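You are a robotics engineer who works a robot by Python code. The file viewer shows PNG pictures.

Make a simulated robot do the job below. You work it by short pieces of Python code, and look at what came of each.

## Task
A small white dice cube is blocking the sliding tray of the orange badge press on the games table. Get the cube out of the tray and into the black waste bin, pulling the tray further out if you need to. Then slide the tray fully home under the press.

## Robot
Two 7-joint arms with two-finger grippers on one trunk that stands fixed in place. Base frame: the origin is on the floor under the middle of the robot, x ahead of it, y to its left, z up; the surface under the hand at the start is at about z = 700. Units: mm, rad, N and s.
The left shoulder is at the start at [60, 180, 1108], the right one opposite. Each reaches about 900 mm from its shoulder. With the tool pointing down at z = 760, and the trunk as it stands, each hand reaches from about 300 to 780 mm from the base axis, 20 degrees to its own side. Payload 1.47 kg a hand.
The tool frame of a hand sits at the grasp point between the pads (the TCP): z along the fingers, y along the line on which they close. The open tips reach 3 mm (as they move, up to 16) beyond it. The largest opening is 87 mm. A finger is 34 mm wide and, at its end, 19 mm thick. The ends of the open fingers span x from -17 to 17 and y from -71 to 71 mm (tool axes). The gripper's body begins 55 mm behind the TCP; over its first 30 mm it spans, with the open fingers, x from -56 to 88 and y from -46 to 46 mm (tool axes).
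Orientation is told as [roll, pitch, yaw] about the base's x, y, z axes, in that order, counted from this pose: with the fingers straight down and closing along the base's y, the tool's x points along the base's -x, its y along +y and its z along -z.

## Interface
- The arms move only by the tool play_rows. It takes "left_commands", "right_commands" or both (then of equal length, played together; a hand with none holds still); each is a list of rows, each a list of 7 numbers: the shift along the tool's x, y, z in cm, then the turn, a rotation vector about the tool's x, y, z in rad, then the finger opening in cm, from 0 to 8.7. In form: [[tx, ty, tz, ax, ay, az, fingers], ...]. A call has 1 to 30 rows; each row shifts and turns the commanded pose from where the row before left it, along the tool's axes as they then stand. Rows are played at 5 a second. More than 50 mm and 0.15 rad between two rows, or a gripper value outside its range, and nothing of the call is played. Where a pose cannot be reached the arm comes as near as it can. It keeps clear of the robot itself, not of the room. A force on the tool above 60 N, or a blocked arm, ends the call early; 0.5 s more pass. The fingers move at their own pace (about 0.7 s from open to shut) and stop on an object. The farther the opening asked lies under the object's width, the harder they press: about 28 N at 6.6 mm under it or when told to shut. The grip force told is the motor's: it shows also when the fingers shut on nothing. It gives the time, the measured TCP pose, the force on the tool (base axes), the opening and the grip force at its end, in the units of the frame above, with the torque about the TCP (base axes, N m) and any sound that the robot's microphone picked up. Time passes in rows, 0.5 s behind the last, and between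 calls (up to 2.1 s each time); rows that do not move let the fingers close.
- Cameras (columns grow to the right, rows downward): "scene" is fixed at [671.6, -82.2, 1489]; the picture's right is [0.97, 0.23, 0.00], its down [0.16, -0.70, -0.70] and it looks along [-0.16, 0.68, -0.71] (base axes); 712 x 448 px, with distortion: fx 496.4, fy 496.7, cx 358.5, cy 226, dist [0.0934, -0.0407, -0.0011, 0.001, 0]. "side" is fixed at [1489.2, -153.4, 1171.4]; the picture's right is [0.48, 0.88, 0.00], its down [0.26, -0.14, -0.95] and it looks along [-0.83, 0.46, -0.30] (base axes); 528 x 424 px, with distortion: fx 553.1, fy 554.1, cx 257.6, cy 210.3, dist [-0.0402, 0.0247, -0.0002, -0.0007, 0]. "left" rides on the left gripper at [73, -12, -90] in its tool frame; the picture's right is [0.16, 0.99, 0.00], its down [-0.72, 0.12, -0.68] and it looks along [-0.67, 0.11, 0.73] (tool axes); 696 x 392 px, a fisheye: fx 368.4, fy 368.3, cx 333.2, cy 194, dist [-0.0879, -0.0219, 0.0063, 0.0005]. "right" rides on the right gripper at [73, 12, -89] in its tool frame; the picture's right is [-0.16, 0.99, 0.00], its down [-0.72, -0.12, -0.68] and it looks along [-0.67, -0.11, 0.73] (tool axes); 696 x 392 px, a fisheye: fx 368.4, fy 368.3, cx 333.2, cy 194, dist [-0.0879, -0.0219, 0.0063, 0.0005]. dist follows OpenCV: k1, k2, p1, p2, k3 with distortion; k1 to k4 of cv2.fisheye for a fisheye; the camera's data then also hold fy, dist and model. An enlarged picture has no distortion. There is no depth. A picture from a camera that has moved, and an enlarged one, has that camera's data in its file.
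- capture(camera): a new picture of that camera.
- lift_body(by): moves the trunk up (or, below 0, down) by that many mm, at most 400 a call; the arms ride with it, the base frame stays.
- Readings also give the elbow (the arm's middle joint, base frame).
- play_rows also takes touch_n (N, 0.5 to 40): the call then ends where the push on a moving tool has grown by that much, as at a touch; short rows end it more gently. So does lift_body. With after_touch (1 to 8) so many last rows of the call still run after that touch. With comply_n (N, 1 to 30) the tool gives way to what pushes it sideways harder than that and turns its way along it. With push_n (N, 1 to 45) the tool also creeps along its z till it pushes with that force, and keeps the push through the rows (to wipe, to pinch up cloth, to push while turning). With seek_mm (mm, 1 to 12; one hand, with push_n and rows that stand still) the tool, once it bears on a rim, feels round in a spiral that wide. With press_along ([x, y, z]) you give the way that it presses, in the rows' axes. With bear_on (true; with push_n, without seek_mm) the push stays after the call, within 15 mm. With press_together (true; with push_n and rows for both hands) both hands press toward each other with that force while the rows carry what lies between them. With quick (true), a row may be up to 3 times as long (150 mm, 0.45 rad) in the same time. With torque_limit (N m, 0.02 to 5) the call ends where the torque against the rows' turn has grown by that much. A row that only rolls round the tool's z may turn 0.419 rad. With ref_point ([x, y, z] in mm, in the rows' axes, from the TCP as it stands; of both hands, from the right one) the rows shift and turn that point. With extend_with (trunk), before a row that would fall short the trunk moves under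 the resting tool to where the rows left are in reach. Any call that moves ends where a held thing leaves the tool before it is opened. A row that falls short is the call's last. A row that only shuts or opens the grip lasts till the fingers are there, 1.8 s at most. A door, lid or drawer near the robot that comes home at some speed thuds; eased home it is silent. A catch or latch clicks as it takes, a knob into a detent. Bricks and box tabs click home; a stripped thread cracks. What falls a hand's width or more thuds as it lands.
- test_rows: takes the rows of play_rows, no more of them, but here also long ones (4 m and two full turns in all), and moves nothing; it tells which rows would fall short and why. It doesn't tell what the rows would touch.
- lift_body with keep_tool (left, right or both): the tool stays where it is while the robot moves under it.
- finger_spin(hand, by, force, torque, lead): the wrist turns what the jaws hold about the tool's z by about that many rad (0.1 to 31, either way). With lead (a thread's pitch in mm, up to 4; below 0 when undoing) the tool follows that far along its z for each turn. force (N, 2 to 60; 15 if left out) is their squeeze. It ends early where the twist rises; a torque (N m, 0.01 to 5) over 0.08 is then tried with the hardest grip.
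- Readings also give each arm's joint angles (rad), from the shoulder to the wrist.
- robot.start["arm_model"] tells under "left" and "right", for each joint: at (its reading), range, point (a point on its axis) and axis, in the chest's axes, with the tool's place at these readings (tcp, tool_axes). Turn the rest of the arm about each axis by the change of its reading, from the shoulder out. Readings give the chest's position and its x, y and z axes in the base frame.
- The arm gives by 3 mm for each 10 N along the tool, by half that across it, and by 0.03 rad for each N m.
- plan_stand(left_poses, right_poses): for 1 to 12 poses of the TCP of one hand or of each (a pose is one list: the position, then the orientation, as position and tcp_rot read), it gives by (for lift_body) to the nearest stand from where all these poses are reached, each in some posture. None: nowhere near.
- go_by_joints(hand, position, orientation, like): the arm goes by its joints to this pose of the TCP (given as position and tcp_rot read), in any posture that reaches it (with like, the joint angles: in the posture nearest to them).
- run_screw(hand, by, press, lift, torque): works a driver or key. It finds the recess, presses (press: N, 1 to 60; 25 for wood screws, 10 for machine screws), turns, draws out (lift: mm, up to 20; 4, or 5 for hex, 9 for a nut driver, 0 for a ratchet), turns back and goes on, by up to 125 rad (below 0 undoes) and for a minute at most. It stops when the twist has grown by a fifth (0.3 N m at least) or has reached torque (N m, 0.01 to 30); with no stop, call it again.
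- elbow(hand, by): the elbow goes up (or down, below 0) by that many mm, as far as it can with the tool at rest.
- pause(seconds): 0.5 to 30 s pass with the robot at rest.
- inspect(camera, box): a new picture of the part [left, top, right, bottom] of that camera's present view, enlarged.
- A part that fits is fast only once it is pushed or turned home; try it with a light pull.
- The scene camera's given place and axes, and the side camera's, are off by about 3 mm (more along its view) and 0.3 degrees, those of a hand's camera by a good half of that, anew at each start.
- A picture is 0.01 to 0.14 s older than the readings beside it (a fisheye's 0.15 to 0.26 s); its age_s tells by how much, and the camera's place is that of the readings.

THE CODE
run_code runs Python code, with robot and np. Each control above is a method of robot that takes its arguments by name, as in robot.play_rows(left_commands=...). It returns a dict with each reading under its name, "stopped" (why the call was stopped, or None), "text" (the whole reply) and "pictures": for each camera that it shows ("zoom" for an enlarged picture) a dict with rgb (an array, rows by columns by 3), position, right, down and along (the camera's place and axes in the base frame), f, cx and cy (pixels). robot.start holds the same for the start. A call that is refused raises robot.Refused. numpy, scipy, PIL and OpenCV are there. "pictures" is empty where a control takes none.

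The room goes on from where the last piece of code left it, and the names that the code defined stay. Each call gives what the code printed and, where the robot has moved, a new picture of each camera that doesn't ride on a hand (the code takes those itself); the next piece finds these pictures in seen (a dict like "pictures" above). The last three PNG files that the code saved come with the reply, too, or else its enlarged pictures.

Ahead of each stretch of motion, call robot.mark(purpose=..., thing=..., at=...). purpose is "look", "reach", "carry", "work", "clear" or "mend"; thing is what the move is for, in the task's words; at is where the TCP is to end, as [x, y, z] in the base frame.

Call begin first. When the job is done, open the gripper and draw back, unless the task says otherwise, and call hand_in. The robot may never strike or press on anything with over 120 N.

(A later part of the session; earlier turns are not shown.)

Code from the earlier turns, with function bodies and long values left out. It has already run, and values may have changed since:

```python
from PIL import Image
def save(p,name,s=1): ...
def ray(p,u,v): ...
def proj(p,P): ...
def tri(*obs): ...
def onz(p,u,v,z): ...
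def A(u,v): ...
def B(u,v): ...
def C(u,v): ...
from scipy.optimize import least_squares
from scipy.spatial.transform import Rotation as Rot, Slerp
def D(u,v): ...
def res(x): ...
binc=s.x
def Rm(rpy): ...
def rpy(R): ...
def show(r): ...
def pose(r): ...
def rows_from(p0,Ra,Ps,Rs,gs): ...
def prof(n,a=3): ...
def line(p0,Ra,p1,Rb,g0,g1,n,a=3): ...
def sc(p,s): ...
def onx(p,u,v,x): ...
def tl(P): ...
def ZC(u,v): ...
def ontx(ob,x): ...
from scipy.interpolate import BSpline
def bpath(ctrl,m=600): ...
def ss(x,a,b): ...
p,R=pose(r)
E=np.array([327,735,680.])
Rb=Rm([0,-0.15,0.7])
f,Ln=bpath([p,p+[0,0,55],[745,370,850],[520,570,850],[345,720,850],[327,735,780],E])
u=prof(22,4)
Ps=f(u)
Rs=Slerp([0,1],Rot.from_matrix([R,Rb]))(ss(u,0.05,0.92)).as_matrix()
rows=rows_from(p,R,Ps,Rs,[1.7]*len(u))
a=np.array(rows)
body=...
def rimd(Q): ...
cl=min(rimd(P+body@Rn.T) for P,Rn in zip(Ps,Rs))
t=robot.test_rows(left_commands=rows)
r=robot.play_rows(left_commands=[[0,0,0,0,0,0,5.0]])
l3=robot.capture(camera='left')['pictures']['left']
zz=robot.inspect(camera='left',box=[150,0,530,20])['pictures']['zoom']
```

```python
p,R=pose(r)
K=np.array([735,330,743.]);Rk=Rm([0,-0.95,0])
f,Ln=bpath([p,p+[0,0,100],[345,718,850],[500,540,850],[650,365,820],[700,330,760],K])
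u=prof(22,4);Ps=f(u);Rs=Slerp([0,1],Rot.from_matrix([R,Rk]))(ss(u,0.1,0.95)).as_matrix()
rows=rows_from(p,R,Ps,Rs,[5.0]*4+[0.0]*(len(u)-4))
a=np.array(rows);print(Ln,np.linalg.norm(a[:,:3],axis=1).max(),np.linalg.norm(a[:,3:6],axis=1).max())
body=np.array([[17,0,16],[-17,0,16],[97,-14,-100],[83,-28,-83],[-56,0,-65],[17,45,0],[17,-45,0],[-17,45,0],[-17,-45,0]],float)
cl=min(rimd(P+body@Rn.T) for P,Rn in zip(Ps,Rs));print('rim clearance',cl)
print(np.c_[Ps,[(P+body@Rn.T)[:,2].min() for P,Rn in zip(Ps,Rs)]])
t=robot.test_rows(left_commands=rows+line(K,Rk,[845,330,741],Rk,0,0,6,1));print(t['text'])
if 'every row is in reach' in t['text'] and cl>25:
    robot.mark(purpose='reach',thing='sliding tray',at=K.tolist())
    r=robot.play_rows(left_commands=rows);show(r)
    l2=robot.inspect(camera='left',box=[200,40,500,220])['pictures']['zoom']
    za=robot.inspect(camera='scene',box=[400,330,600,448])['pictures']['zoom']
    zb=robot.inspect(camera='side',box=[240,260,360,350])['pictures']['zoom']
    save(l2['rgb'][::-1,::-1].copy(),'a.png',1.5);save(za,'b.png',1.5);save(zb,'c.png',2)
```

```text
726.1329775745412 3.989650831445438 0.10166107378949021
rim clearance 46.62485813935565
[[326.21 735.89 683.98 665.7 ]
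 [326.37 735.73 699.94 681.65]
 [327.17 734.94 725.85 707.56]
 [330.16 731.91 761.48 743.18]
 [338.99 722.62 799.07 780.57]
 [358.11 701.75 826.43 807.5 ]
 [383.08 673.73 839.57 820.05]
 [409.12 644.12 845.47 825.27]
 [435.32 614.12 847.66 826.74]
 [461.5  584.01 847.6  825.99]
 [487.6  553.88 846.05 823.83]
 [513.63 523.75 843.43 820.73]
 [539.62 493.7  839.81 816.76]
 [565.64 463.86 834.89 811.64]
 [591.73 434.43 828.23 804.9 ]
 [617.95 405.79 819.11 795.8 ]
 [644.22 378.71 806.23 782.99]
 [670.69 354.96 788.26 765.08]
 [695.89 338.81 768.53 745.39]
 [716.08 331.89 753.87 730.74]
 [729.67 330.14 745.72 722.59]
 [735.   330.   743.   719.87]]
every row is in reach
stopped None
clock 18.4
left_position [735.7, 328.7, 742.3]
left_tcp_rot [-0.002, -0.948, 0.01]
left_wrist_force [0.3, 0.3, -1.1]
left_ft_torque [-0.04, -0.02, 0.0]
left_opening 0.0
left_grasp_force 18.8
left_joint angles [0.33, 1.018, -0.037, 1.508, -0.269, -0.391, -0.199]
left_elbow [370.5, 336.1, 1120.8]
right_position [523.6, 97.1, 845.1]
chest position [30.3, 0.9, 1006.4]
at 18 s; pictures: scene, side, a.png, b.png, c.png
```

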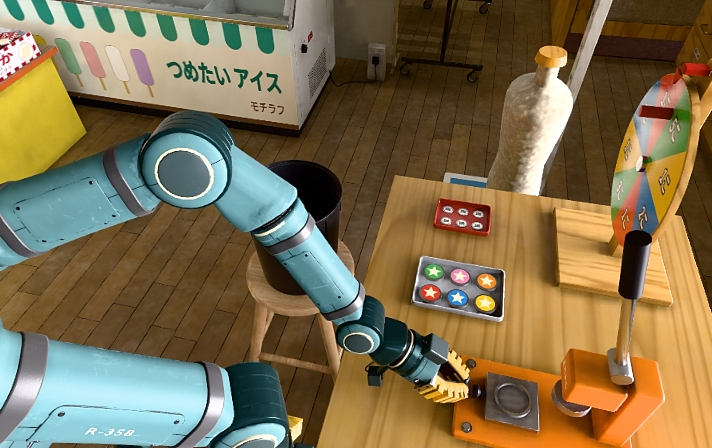

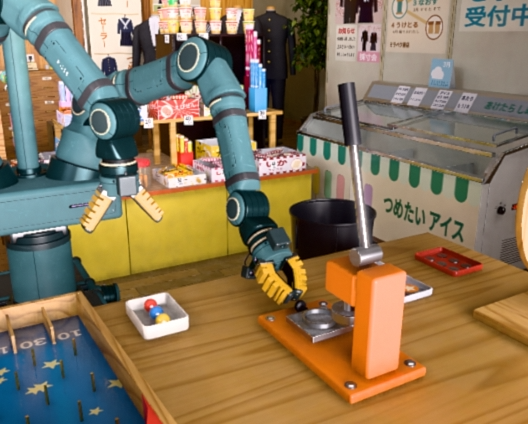

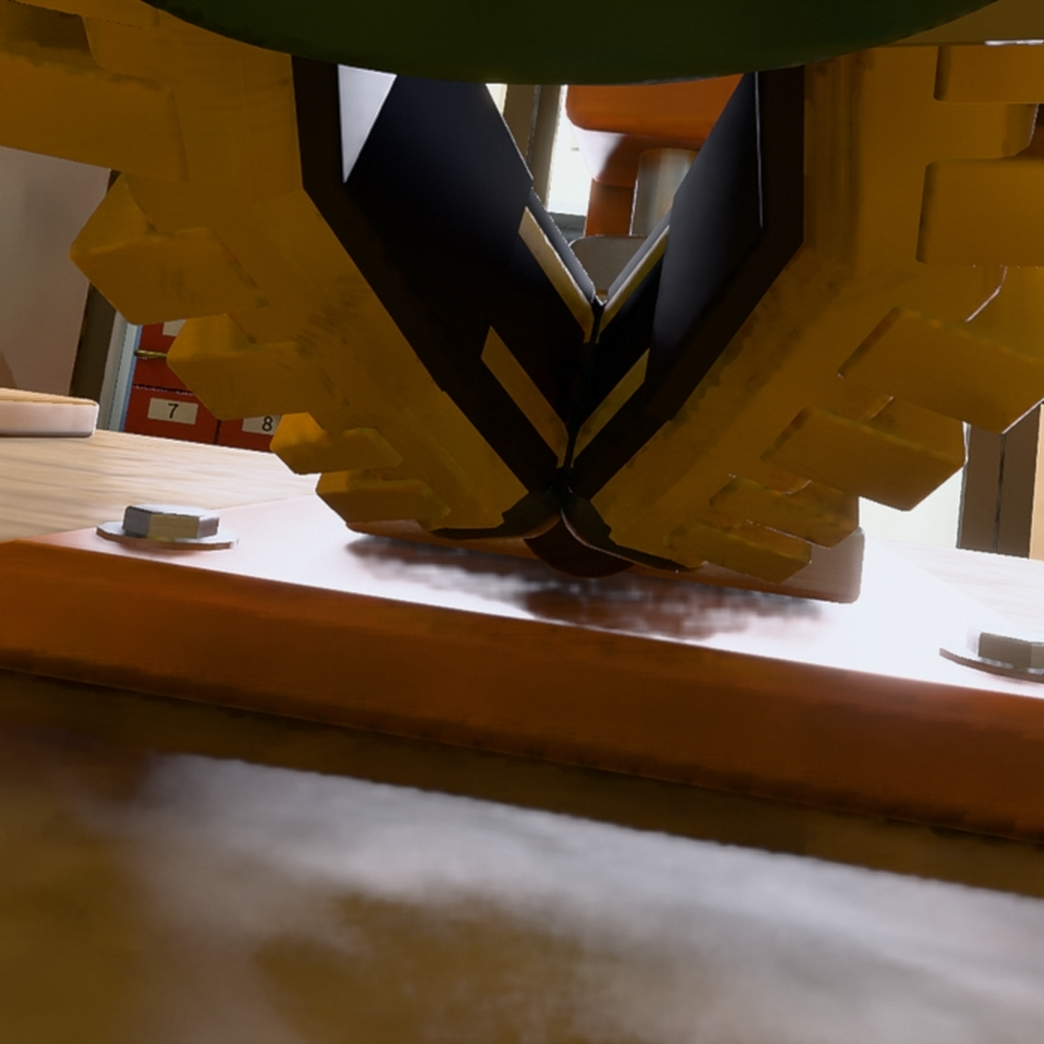

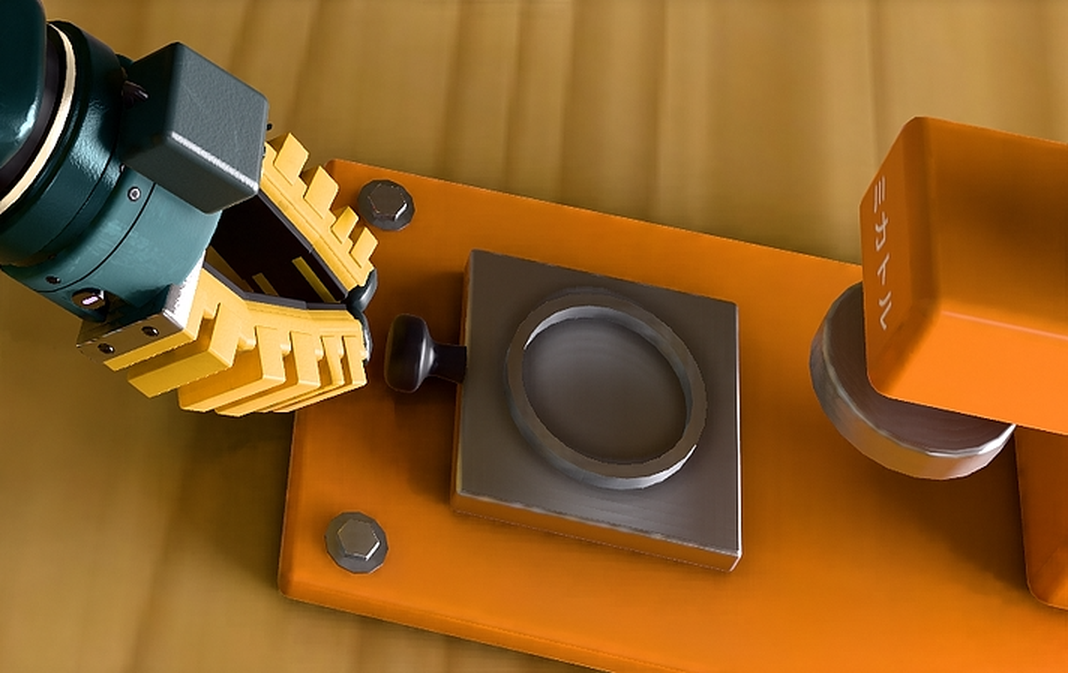

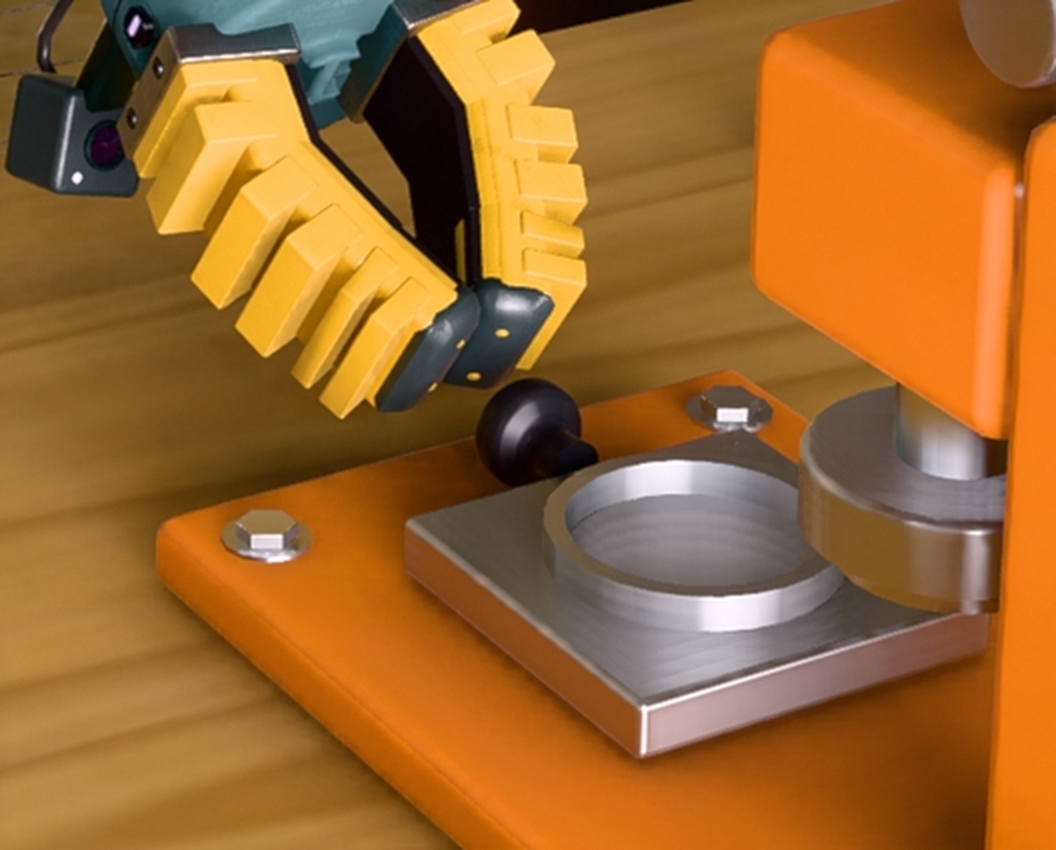

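```python
p,R=pose(r)
xs=np.r_[np.linspace(p[0],825,19)[1:],np.linspace(825,848,11)[1:]]
w=ss(xs,p[0],p[0]+18)
Ps=np.c_[xs,p[1]+(329.3-p[1])*w,p[2]+(740.5-p[2])*w]
Rs=Slerp([0,1],Rot.from_matrix([R,Rk]))(w).as_matrix()
rows=rows_from(p,R,Ps,Rs,[0.0]*len(xs))
robot.mark(purpose='work',thing='sliding tray',at=[837,329.3,740.5])
r=robot.play_rows(left_commands=rows,touch_n=12);print(r['text'])
za=robot.inspect(camera='scene',box=[490,340,660,448])['pictures']['zoom']
zb=robot.inspect(camera='side',box=[280,270,410,380])['pictures']['zoom']
save(za,'b.png',1.5);save(zb,'c.png',2)
```

```text
clock: 23.5
left_position: [830.0, 330.1, 742.5]
left_tcp_rot: [-0.002, -0.948, -0.012]
left_wrist_force: [-4.9, -0.8, 0.5]
left_ft_torque: [-0.03, 0.09, -0.05]
left_opening: 0.0
left_grasp_force: 22.2
left_joint angles: [0.353, 1.237, 0.094, 0.993, -0.372, -0.073, -0.176]
left_elbow: [395.3, 320.7, 1044.5]
right_position: [523.3, 97.1, 845.2]
right_tcp_rot: [0.0, -0.001, -0.001]
right_wrist_force: [0.3, 0.5, -0.2]
right_ft_torque: [-0.03, -0.02, -0.01]
right_opening: 86.6
right_grasp_force: 0.0
right_joint angles: [-0.768, 0.963, -0.349, 1.606, -0.023, 0.785, 0.553]
right_elbow: [300.7, -39.0, 1246.0]
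left joints allow a turn about the tool's z of: [4.363, -6.109]
trunk travel left (down, up): [-7.0, 223.0]
chest position: [30.0, 0.8, 1006.4]
chest axes: [[1.0, 0.0, 0.0003], [0.0, 1.0, 0.0001], [-0.0003, -0.0001, 1.0]]
stopped in row 23 (left hand): the force on the tool changed by as much as was asked; the commanded pose now lies on the row's line, as far along as the tool got
at 24 s; pictures: scene, side, b.png, c.png
```

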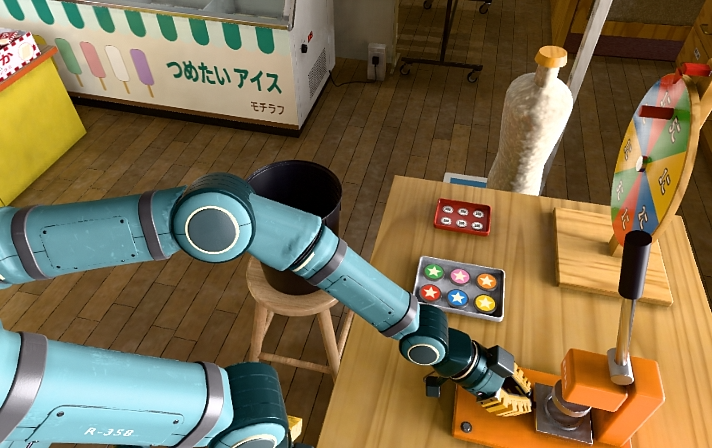

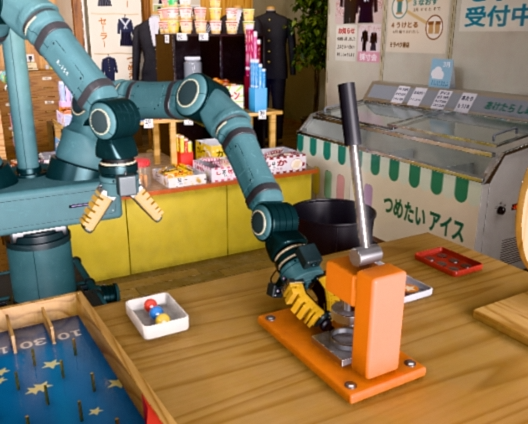

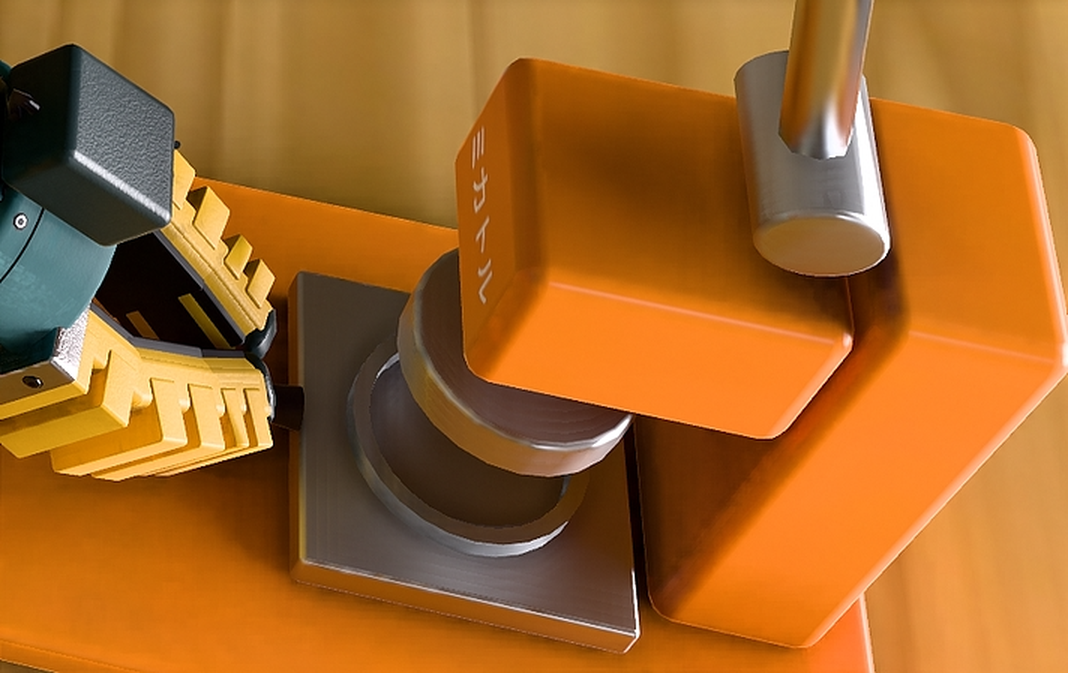

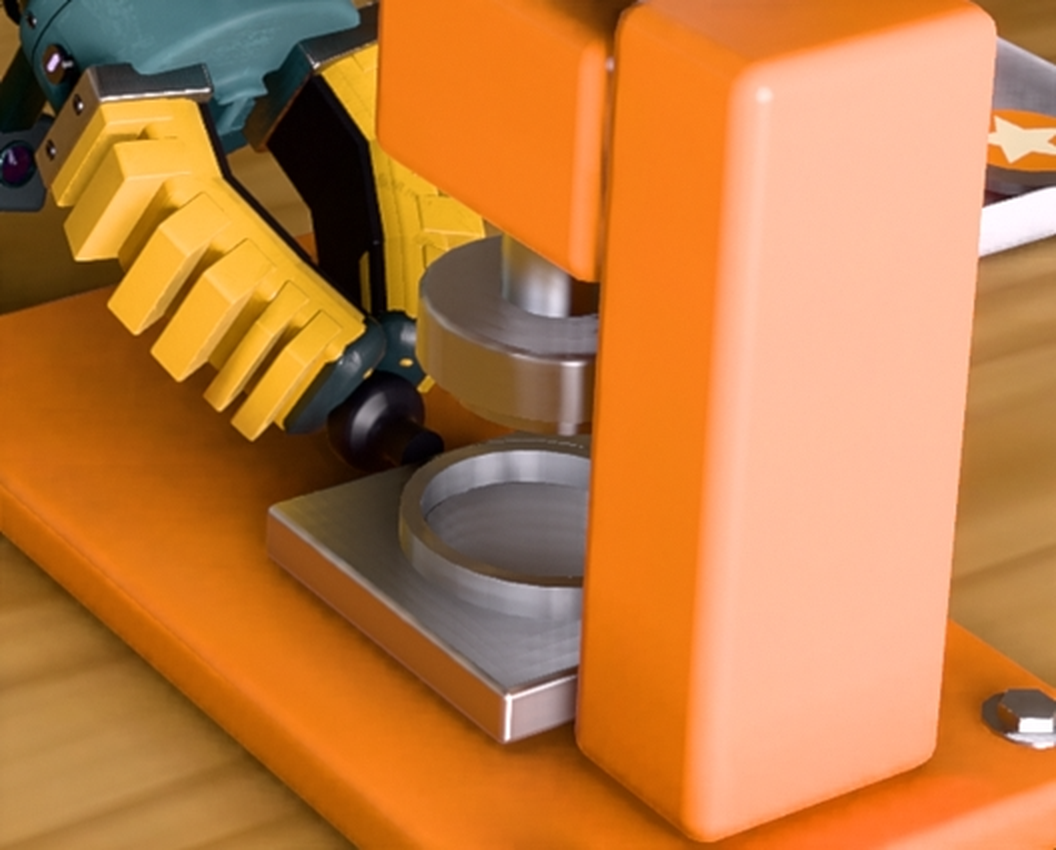

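```python
ZA=sc(za,1.5);ZB=sc(zb,2)
c1=tri(ZA(637,634),ZB(508,698));c2=tri(ZA(301,559),ZB(272,512));print(c1,c2,(c1[0]+c2[0])/2)
obs=[ZA(*q) for q in [(412,320),(425,278),(455,250),(440,385),(500,433),(560,447),(610,436),(630,417)]]+[ZB(*q) for q in [(419,290),(450,252),(498,237),(460,340),(540,357),(590,358)]]
s=least_squares(res,[900,327,780,28]);print('ram',s.x,s.fun)
# silhouettes of the ram and its stem from the side, on the plane y=327.3
def ony(p,u,v,y):
    o,d=ray(p,u,v);return o+d*(y-o[1])/d[1]
obs=[ZA(*q) for q in [(355,410),(380,485),(440,530),(500,545),(560,527),(584,490),(372,355)]]+[ZB(*q) for q in [(400,510),(430,462),(500,437),(440,562),(520,585),(580,588)]]
s=least_squares(res,[900,327,735,28]);print('ring',s.x,s.fun)
```

```text
(array([940.62, 288.61, 725.79]), [1.64, 1.64]) (array([861.98, 289.19, 725.  ]), [1.38, 1.38]) [901.3  288.9  725.39]
ram [900.63 325.97 782.72  25.8 ] [ 1.07  0.   -0.1   0.82  0.73  0.47  0.72  0.52 -1.83 -1.24  0.28 -0.12
 -0.94 -0.39]
ring [900.86 325.98 735.21  28.37] [-0.05  1.92  1.26  0.91  0.35 -0.46 -0.65 -2.27 -1.86  1.62 -0.47 -0.54
  0.24]
at 24 s; pictures: none, as the robot has not moved
```

```python
def sil(obs,x0):
    def f(x):
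        out=[]
        for ob,dy in obs:
            o,d=ray(*ob);o=o+[0,dy,0];n=np.array([-d[1],d[0]]);n/=np.linalg.norm(n)
            out.append(abs(n@(x[:2]-o[:2]))-x[2])
        return out
    s=least_squares(f,x0);return s.x,s.fun
print('ram',sil([(ZC(673,370),-4.7),(ZC(987,400),-4.7),(ZB(417,320),0),(ZA(398,345),0),(ZA(634,415),0)],[901,327,27]))
print('stem',sil([(ZC(783,260),-4.7),(ZC(909,270),-4.7),(ZB(502,270),0)],[901,327,11]))
print('ring',sil([(ZB(399,520),0),(ZA(347,420),0),(ZA(589,478),0)],[901,327,29]))
```

```text
ram (array([902.93, 327.2 ,  26.03]), array([ 0.84,  0.34,  0.43, -1.03, -0.58]))
stem (array([903.48, 327.19,  10.81]), array([ 0., -0.,  0.]))
ring (array([901.42, 325.33,  25.87]), array([ 0., -0., -0.]))
at 24 s; pictures: none, as the robot has not moved
```

```python
print('ram',sil([(ZB(417,320),0),(ZA(398,345),0),(ZA(634,415),0)],[901,327,27]))
from PIL import ImageDraw
for cam,box,nm,s_,dy in (('scene',[535,378,605,440],'a.png',2,0),('side',[322,298,372,360],'b.png',2,0)):
    z=robot.inspect(camera=cam,box=box)['pictures']['zoom']
    im=Image.fromarray(z['rgb']).resize((z['rgb'].shape[1]*s_,z['rgb'].shape[0]*s_),Image.LANCZOS);d=ImageDraw.Draw(im)
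    # remove this camera's own offset, taken from the tray's corner
    ob=ZA(637,634) if cam=='scene' else ZB(508,698)
    o,dd=ray(*ob);off=o+dd*((c1[0]-o)@dd)-c1[0]
    th=np.linspace(0,2*np.pi,48)
    for zz_,rad in ((733.5,28),(781,26.3),(767.5,26.3)):
        Q=np.c_[901.3+rad*np.cos(th),327.5+rad*np.sin(th),np.full(48,zz_)]+off
        for u_,v_ in (proj(z,Q)+.5)*s_-.5: d.ellipse([u_-1.5,v_-1.5,u_+1.5,v_+1.5],fill=(0,255,0))
    im.save(nm)
```

```text
ram (array([902.46, 325.91,  25.15]), array([-0., -0.,  0.]))
at 24 s; pictures: a.png, b.png
```

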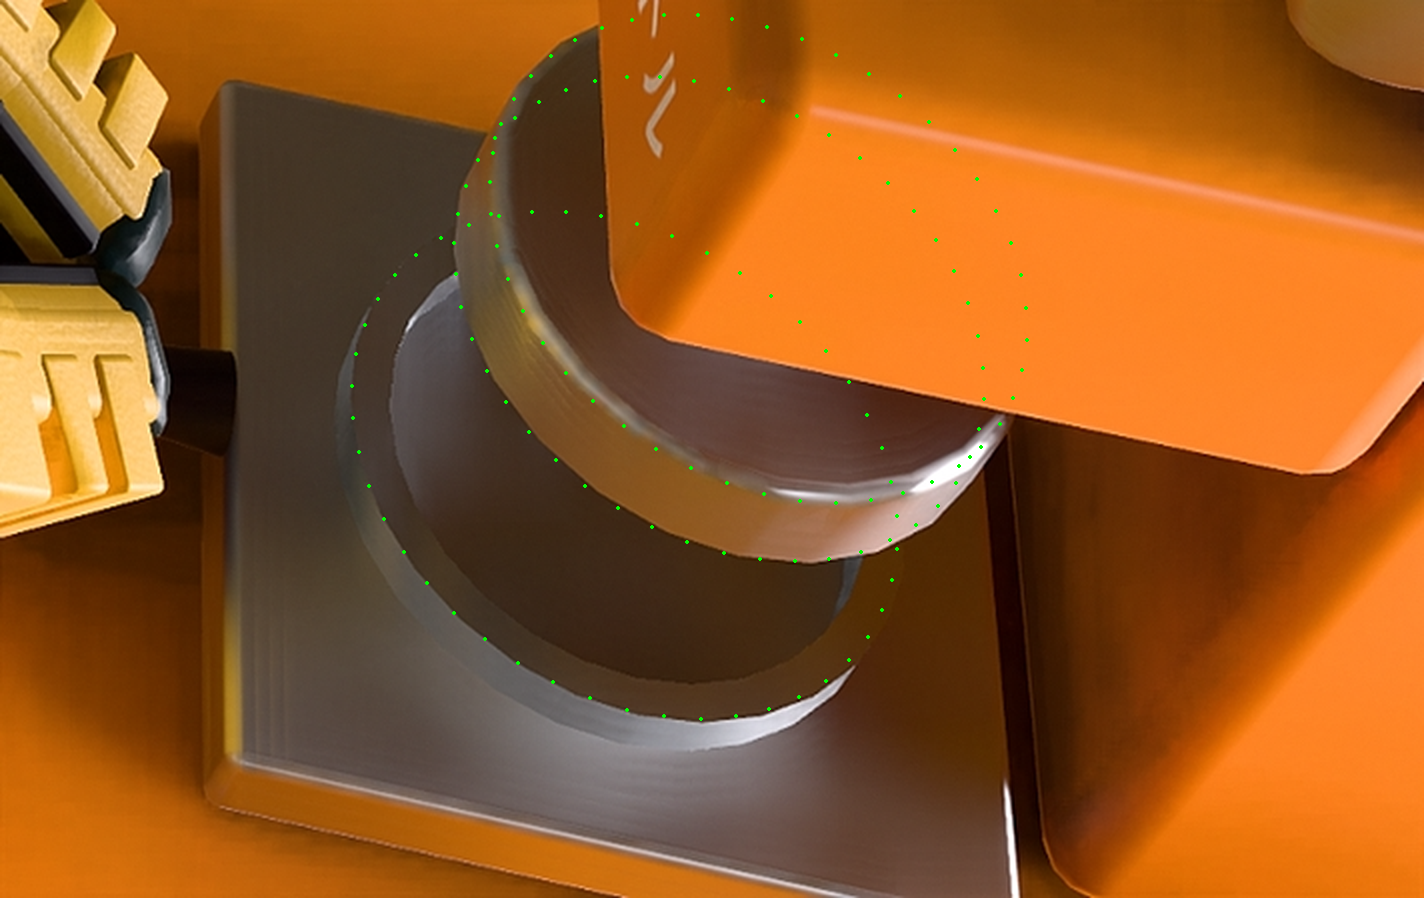

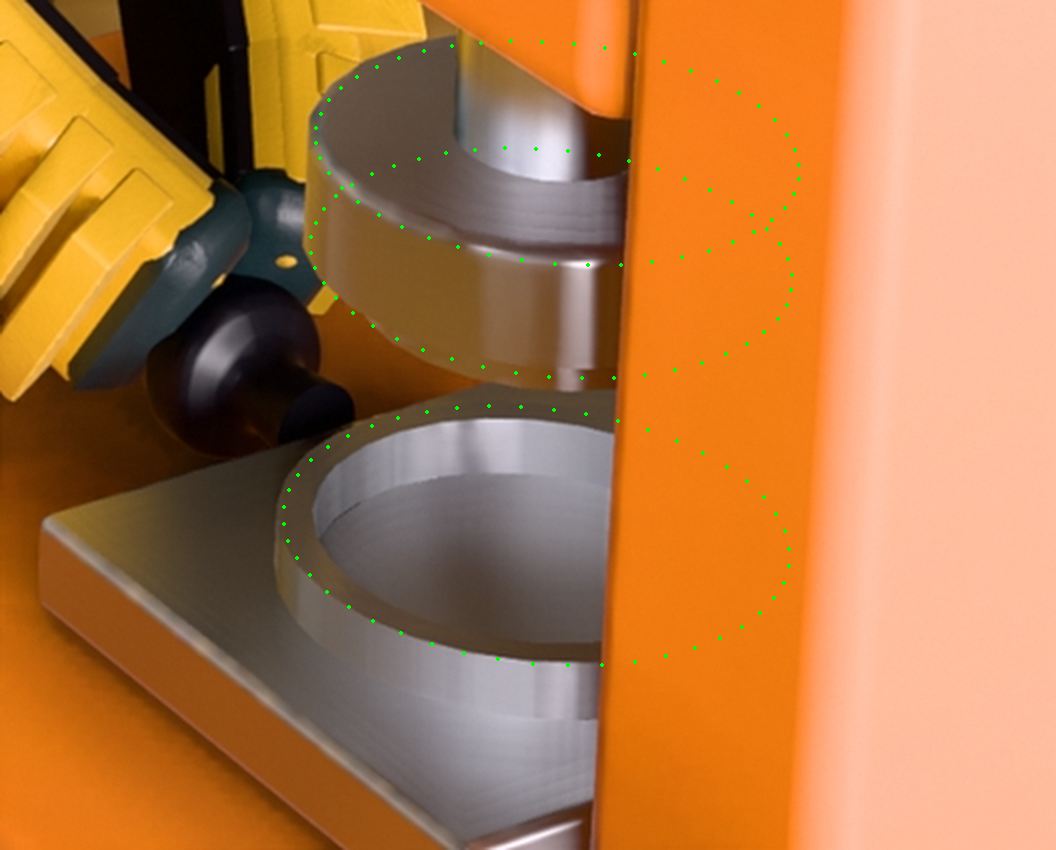

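```python
p,R=pose(r)
F=np.array([660,335,860.])
rows=line(p,R,F,Rm([0,-0.8,0]),0,0,9)
for i in range(3,9): rows[i][6]=8.7
robot.mark(purpose='clear',thing='sliding tray',at=F.tolist())
r=robot.play_rows(left_commands=rows);show(r)
za2=robot.inspect(camera='scene',box=[490,340,660,448])['pictures']['zoom']
zb2=robot.inspect(camera='side',box=[280,270,410,380])['pictures']['zoom']
save(za2,'b.png',1.5);save(zb2,'c.png',2)
```

```text
stopped None
clock 25.6
left_position [657.5, 333.7, 857.8]
left_tcp_rot [0.002, -0.807, 0.004]
left_wrist_force [-0.4, 0.2, 0.9]
left_ft_torque [0.02, -0.03, 0.0]
left_opening 86.9
left_grasp_force 0.1
left_joint angles [0.218, 0.625, -0.126, 1.843, -0.244, -0.195, -0.173]
left_elbow [295.0, 323.9, 1244.8]
right_position [523.5, 97.2, 845.0]
chest position [30.3, 0.9, 1006.4]
at 26 s; pictures: scene, side, b.png, c.png
```

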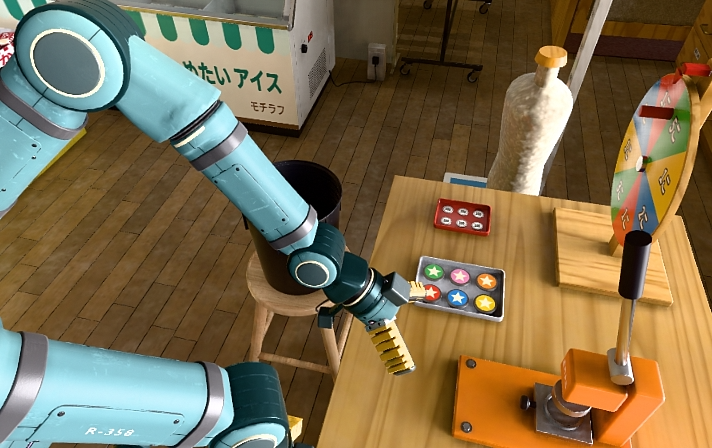

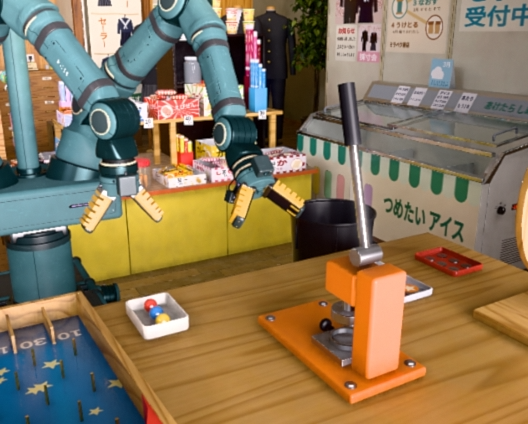

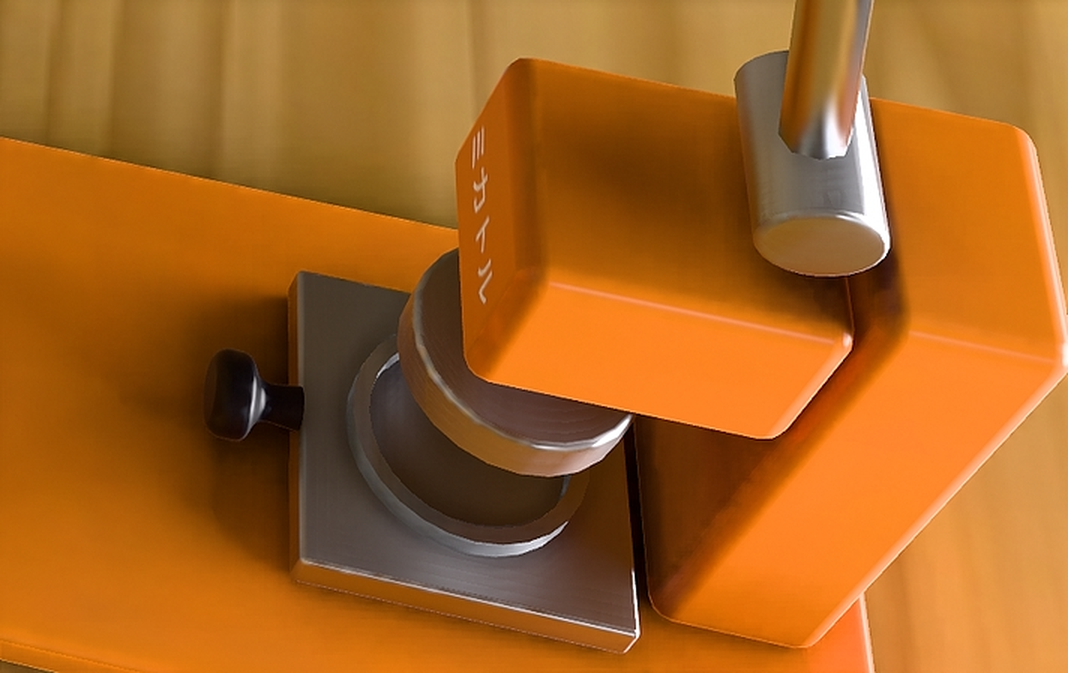

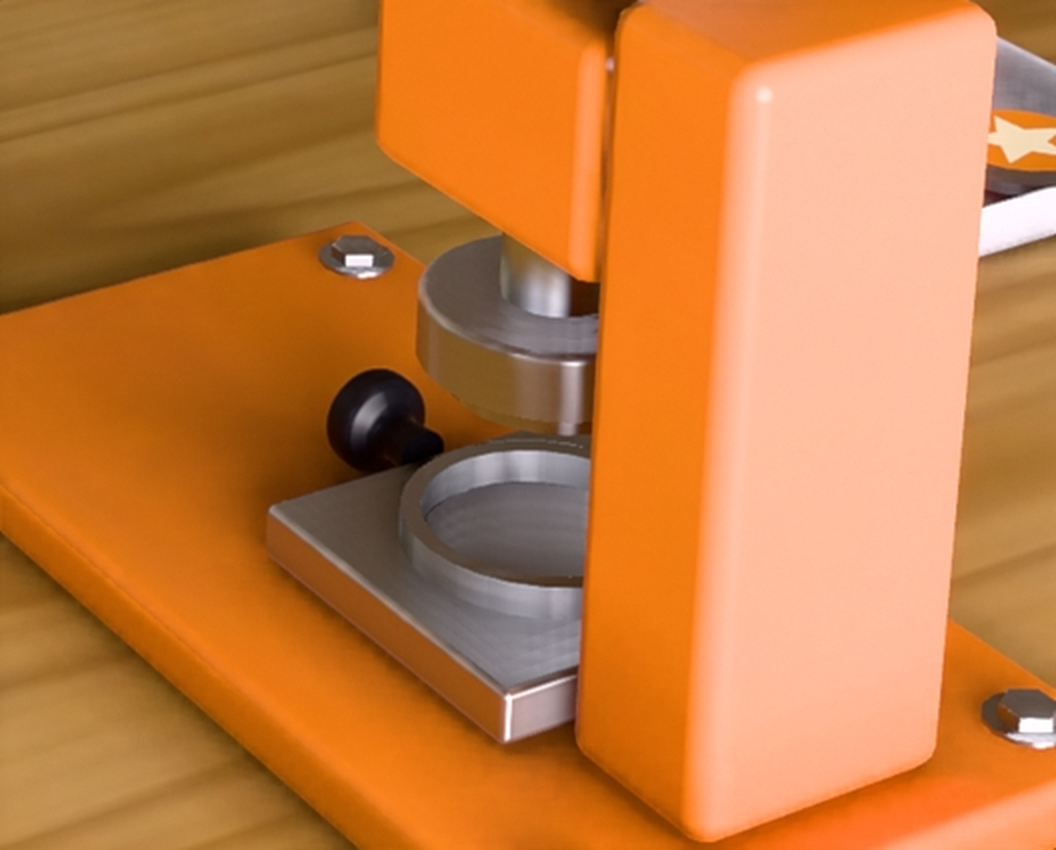

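Request:
hand_in()

```text
Handed in.
```

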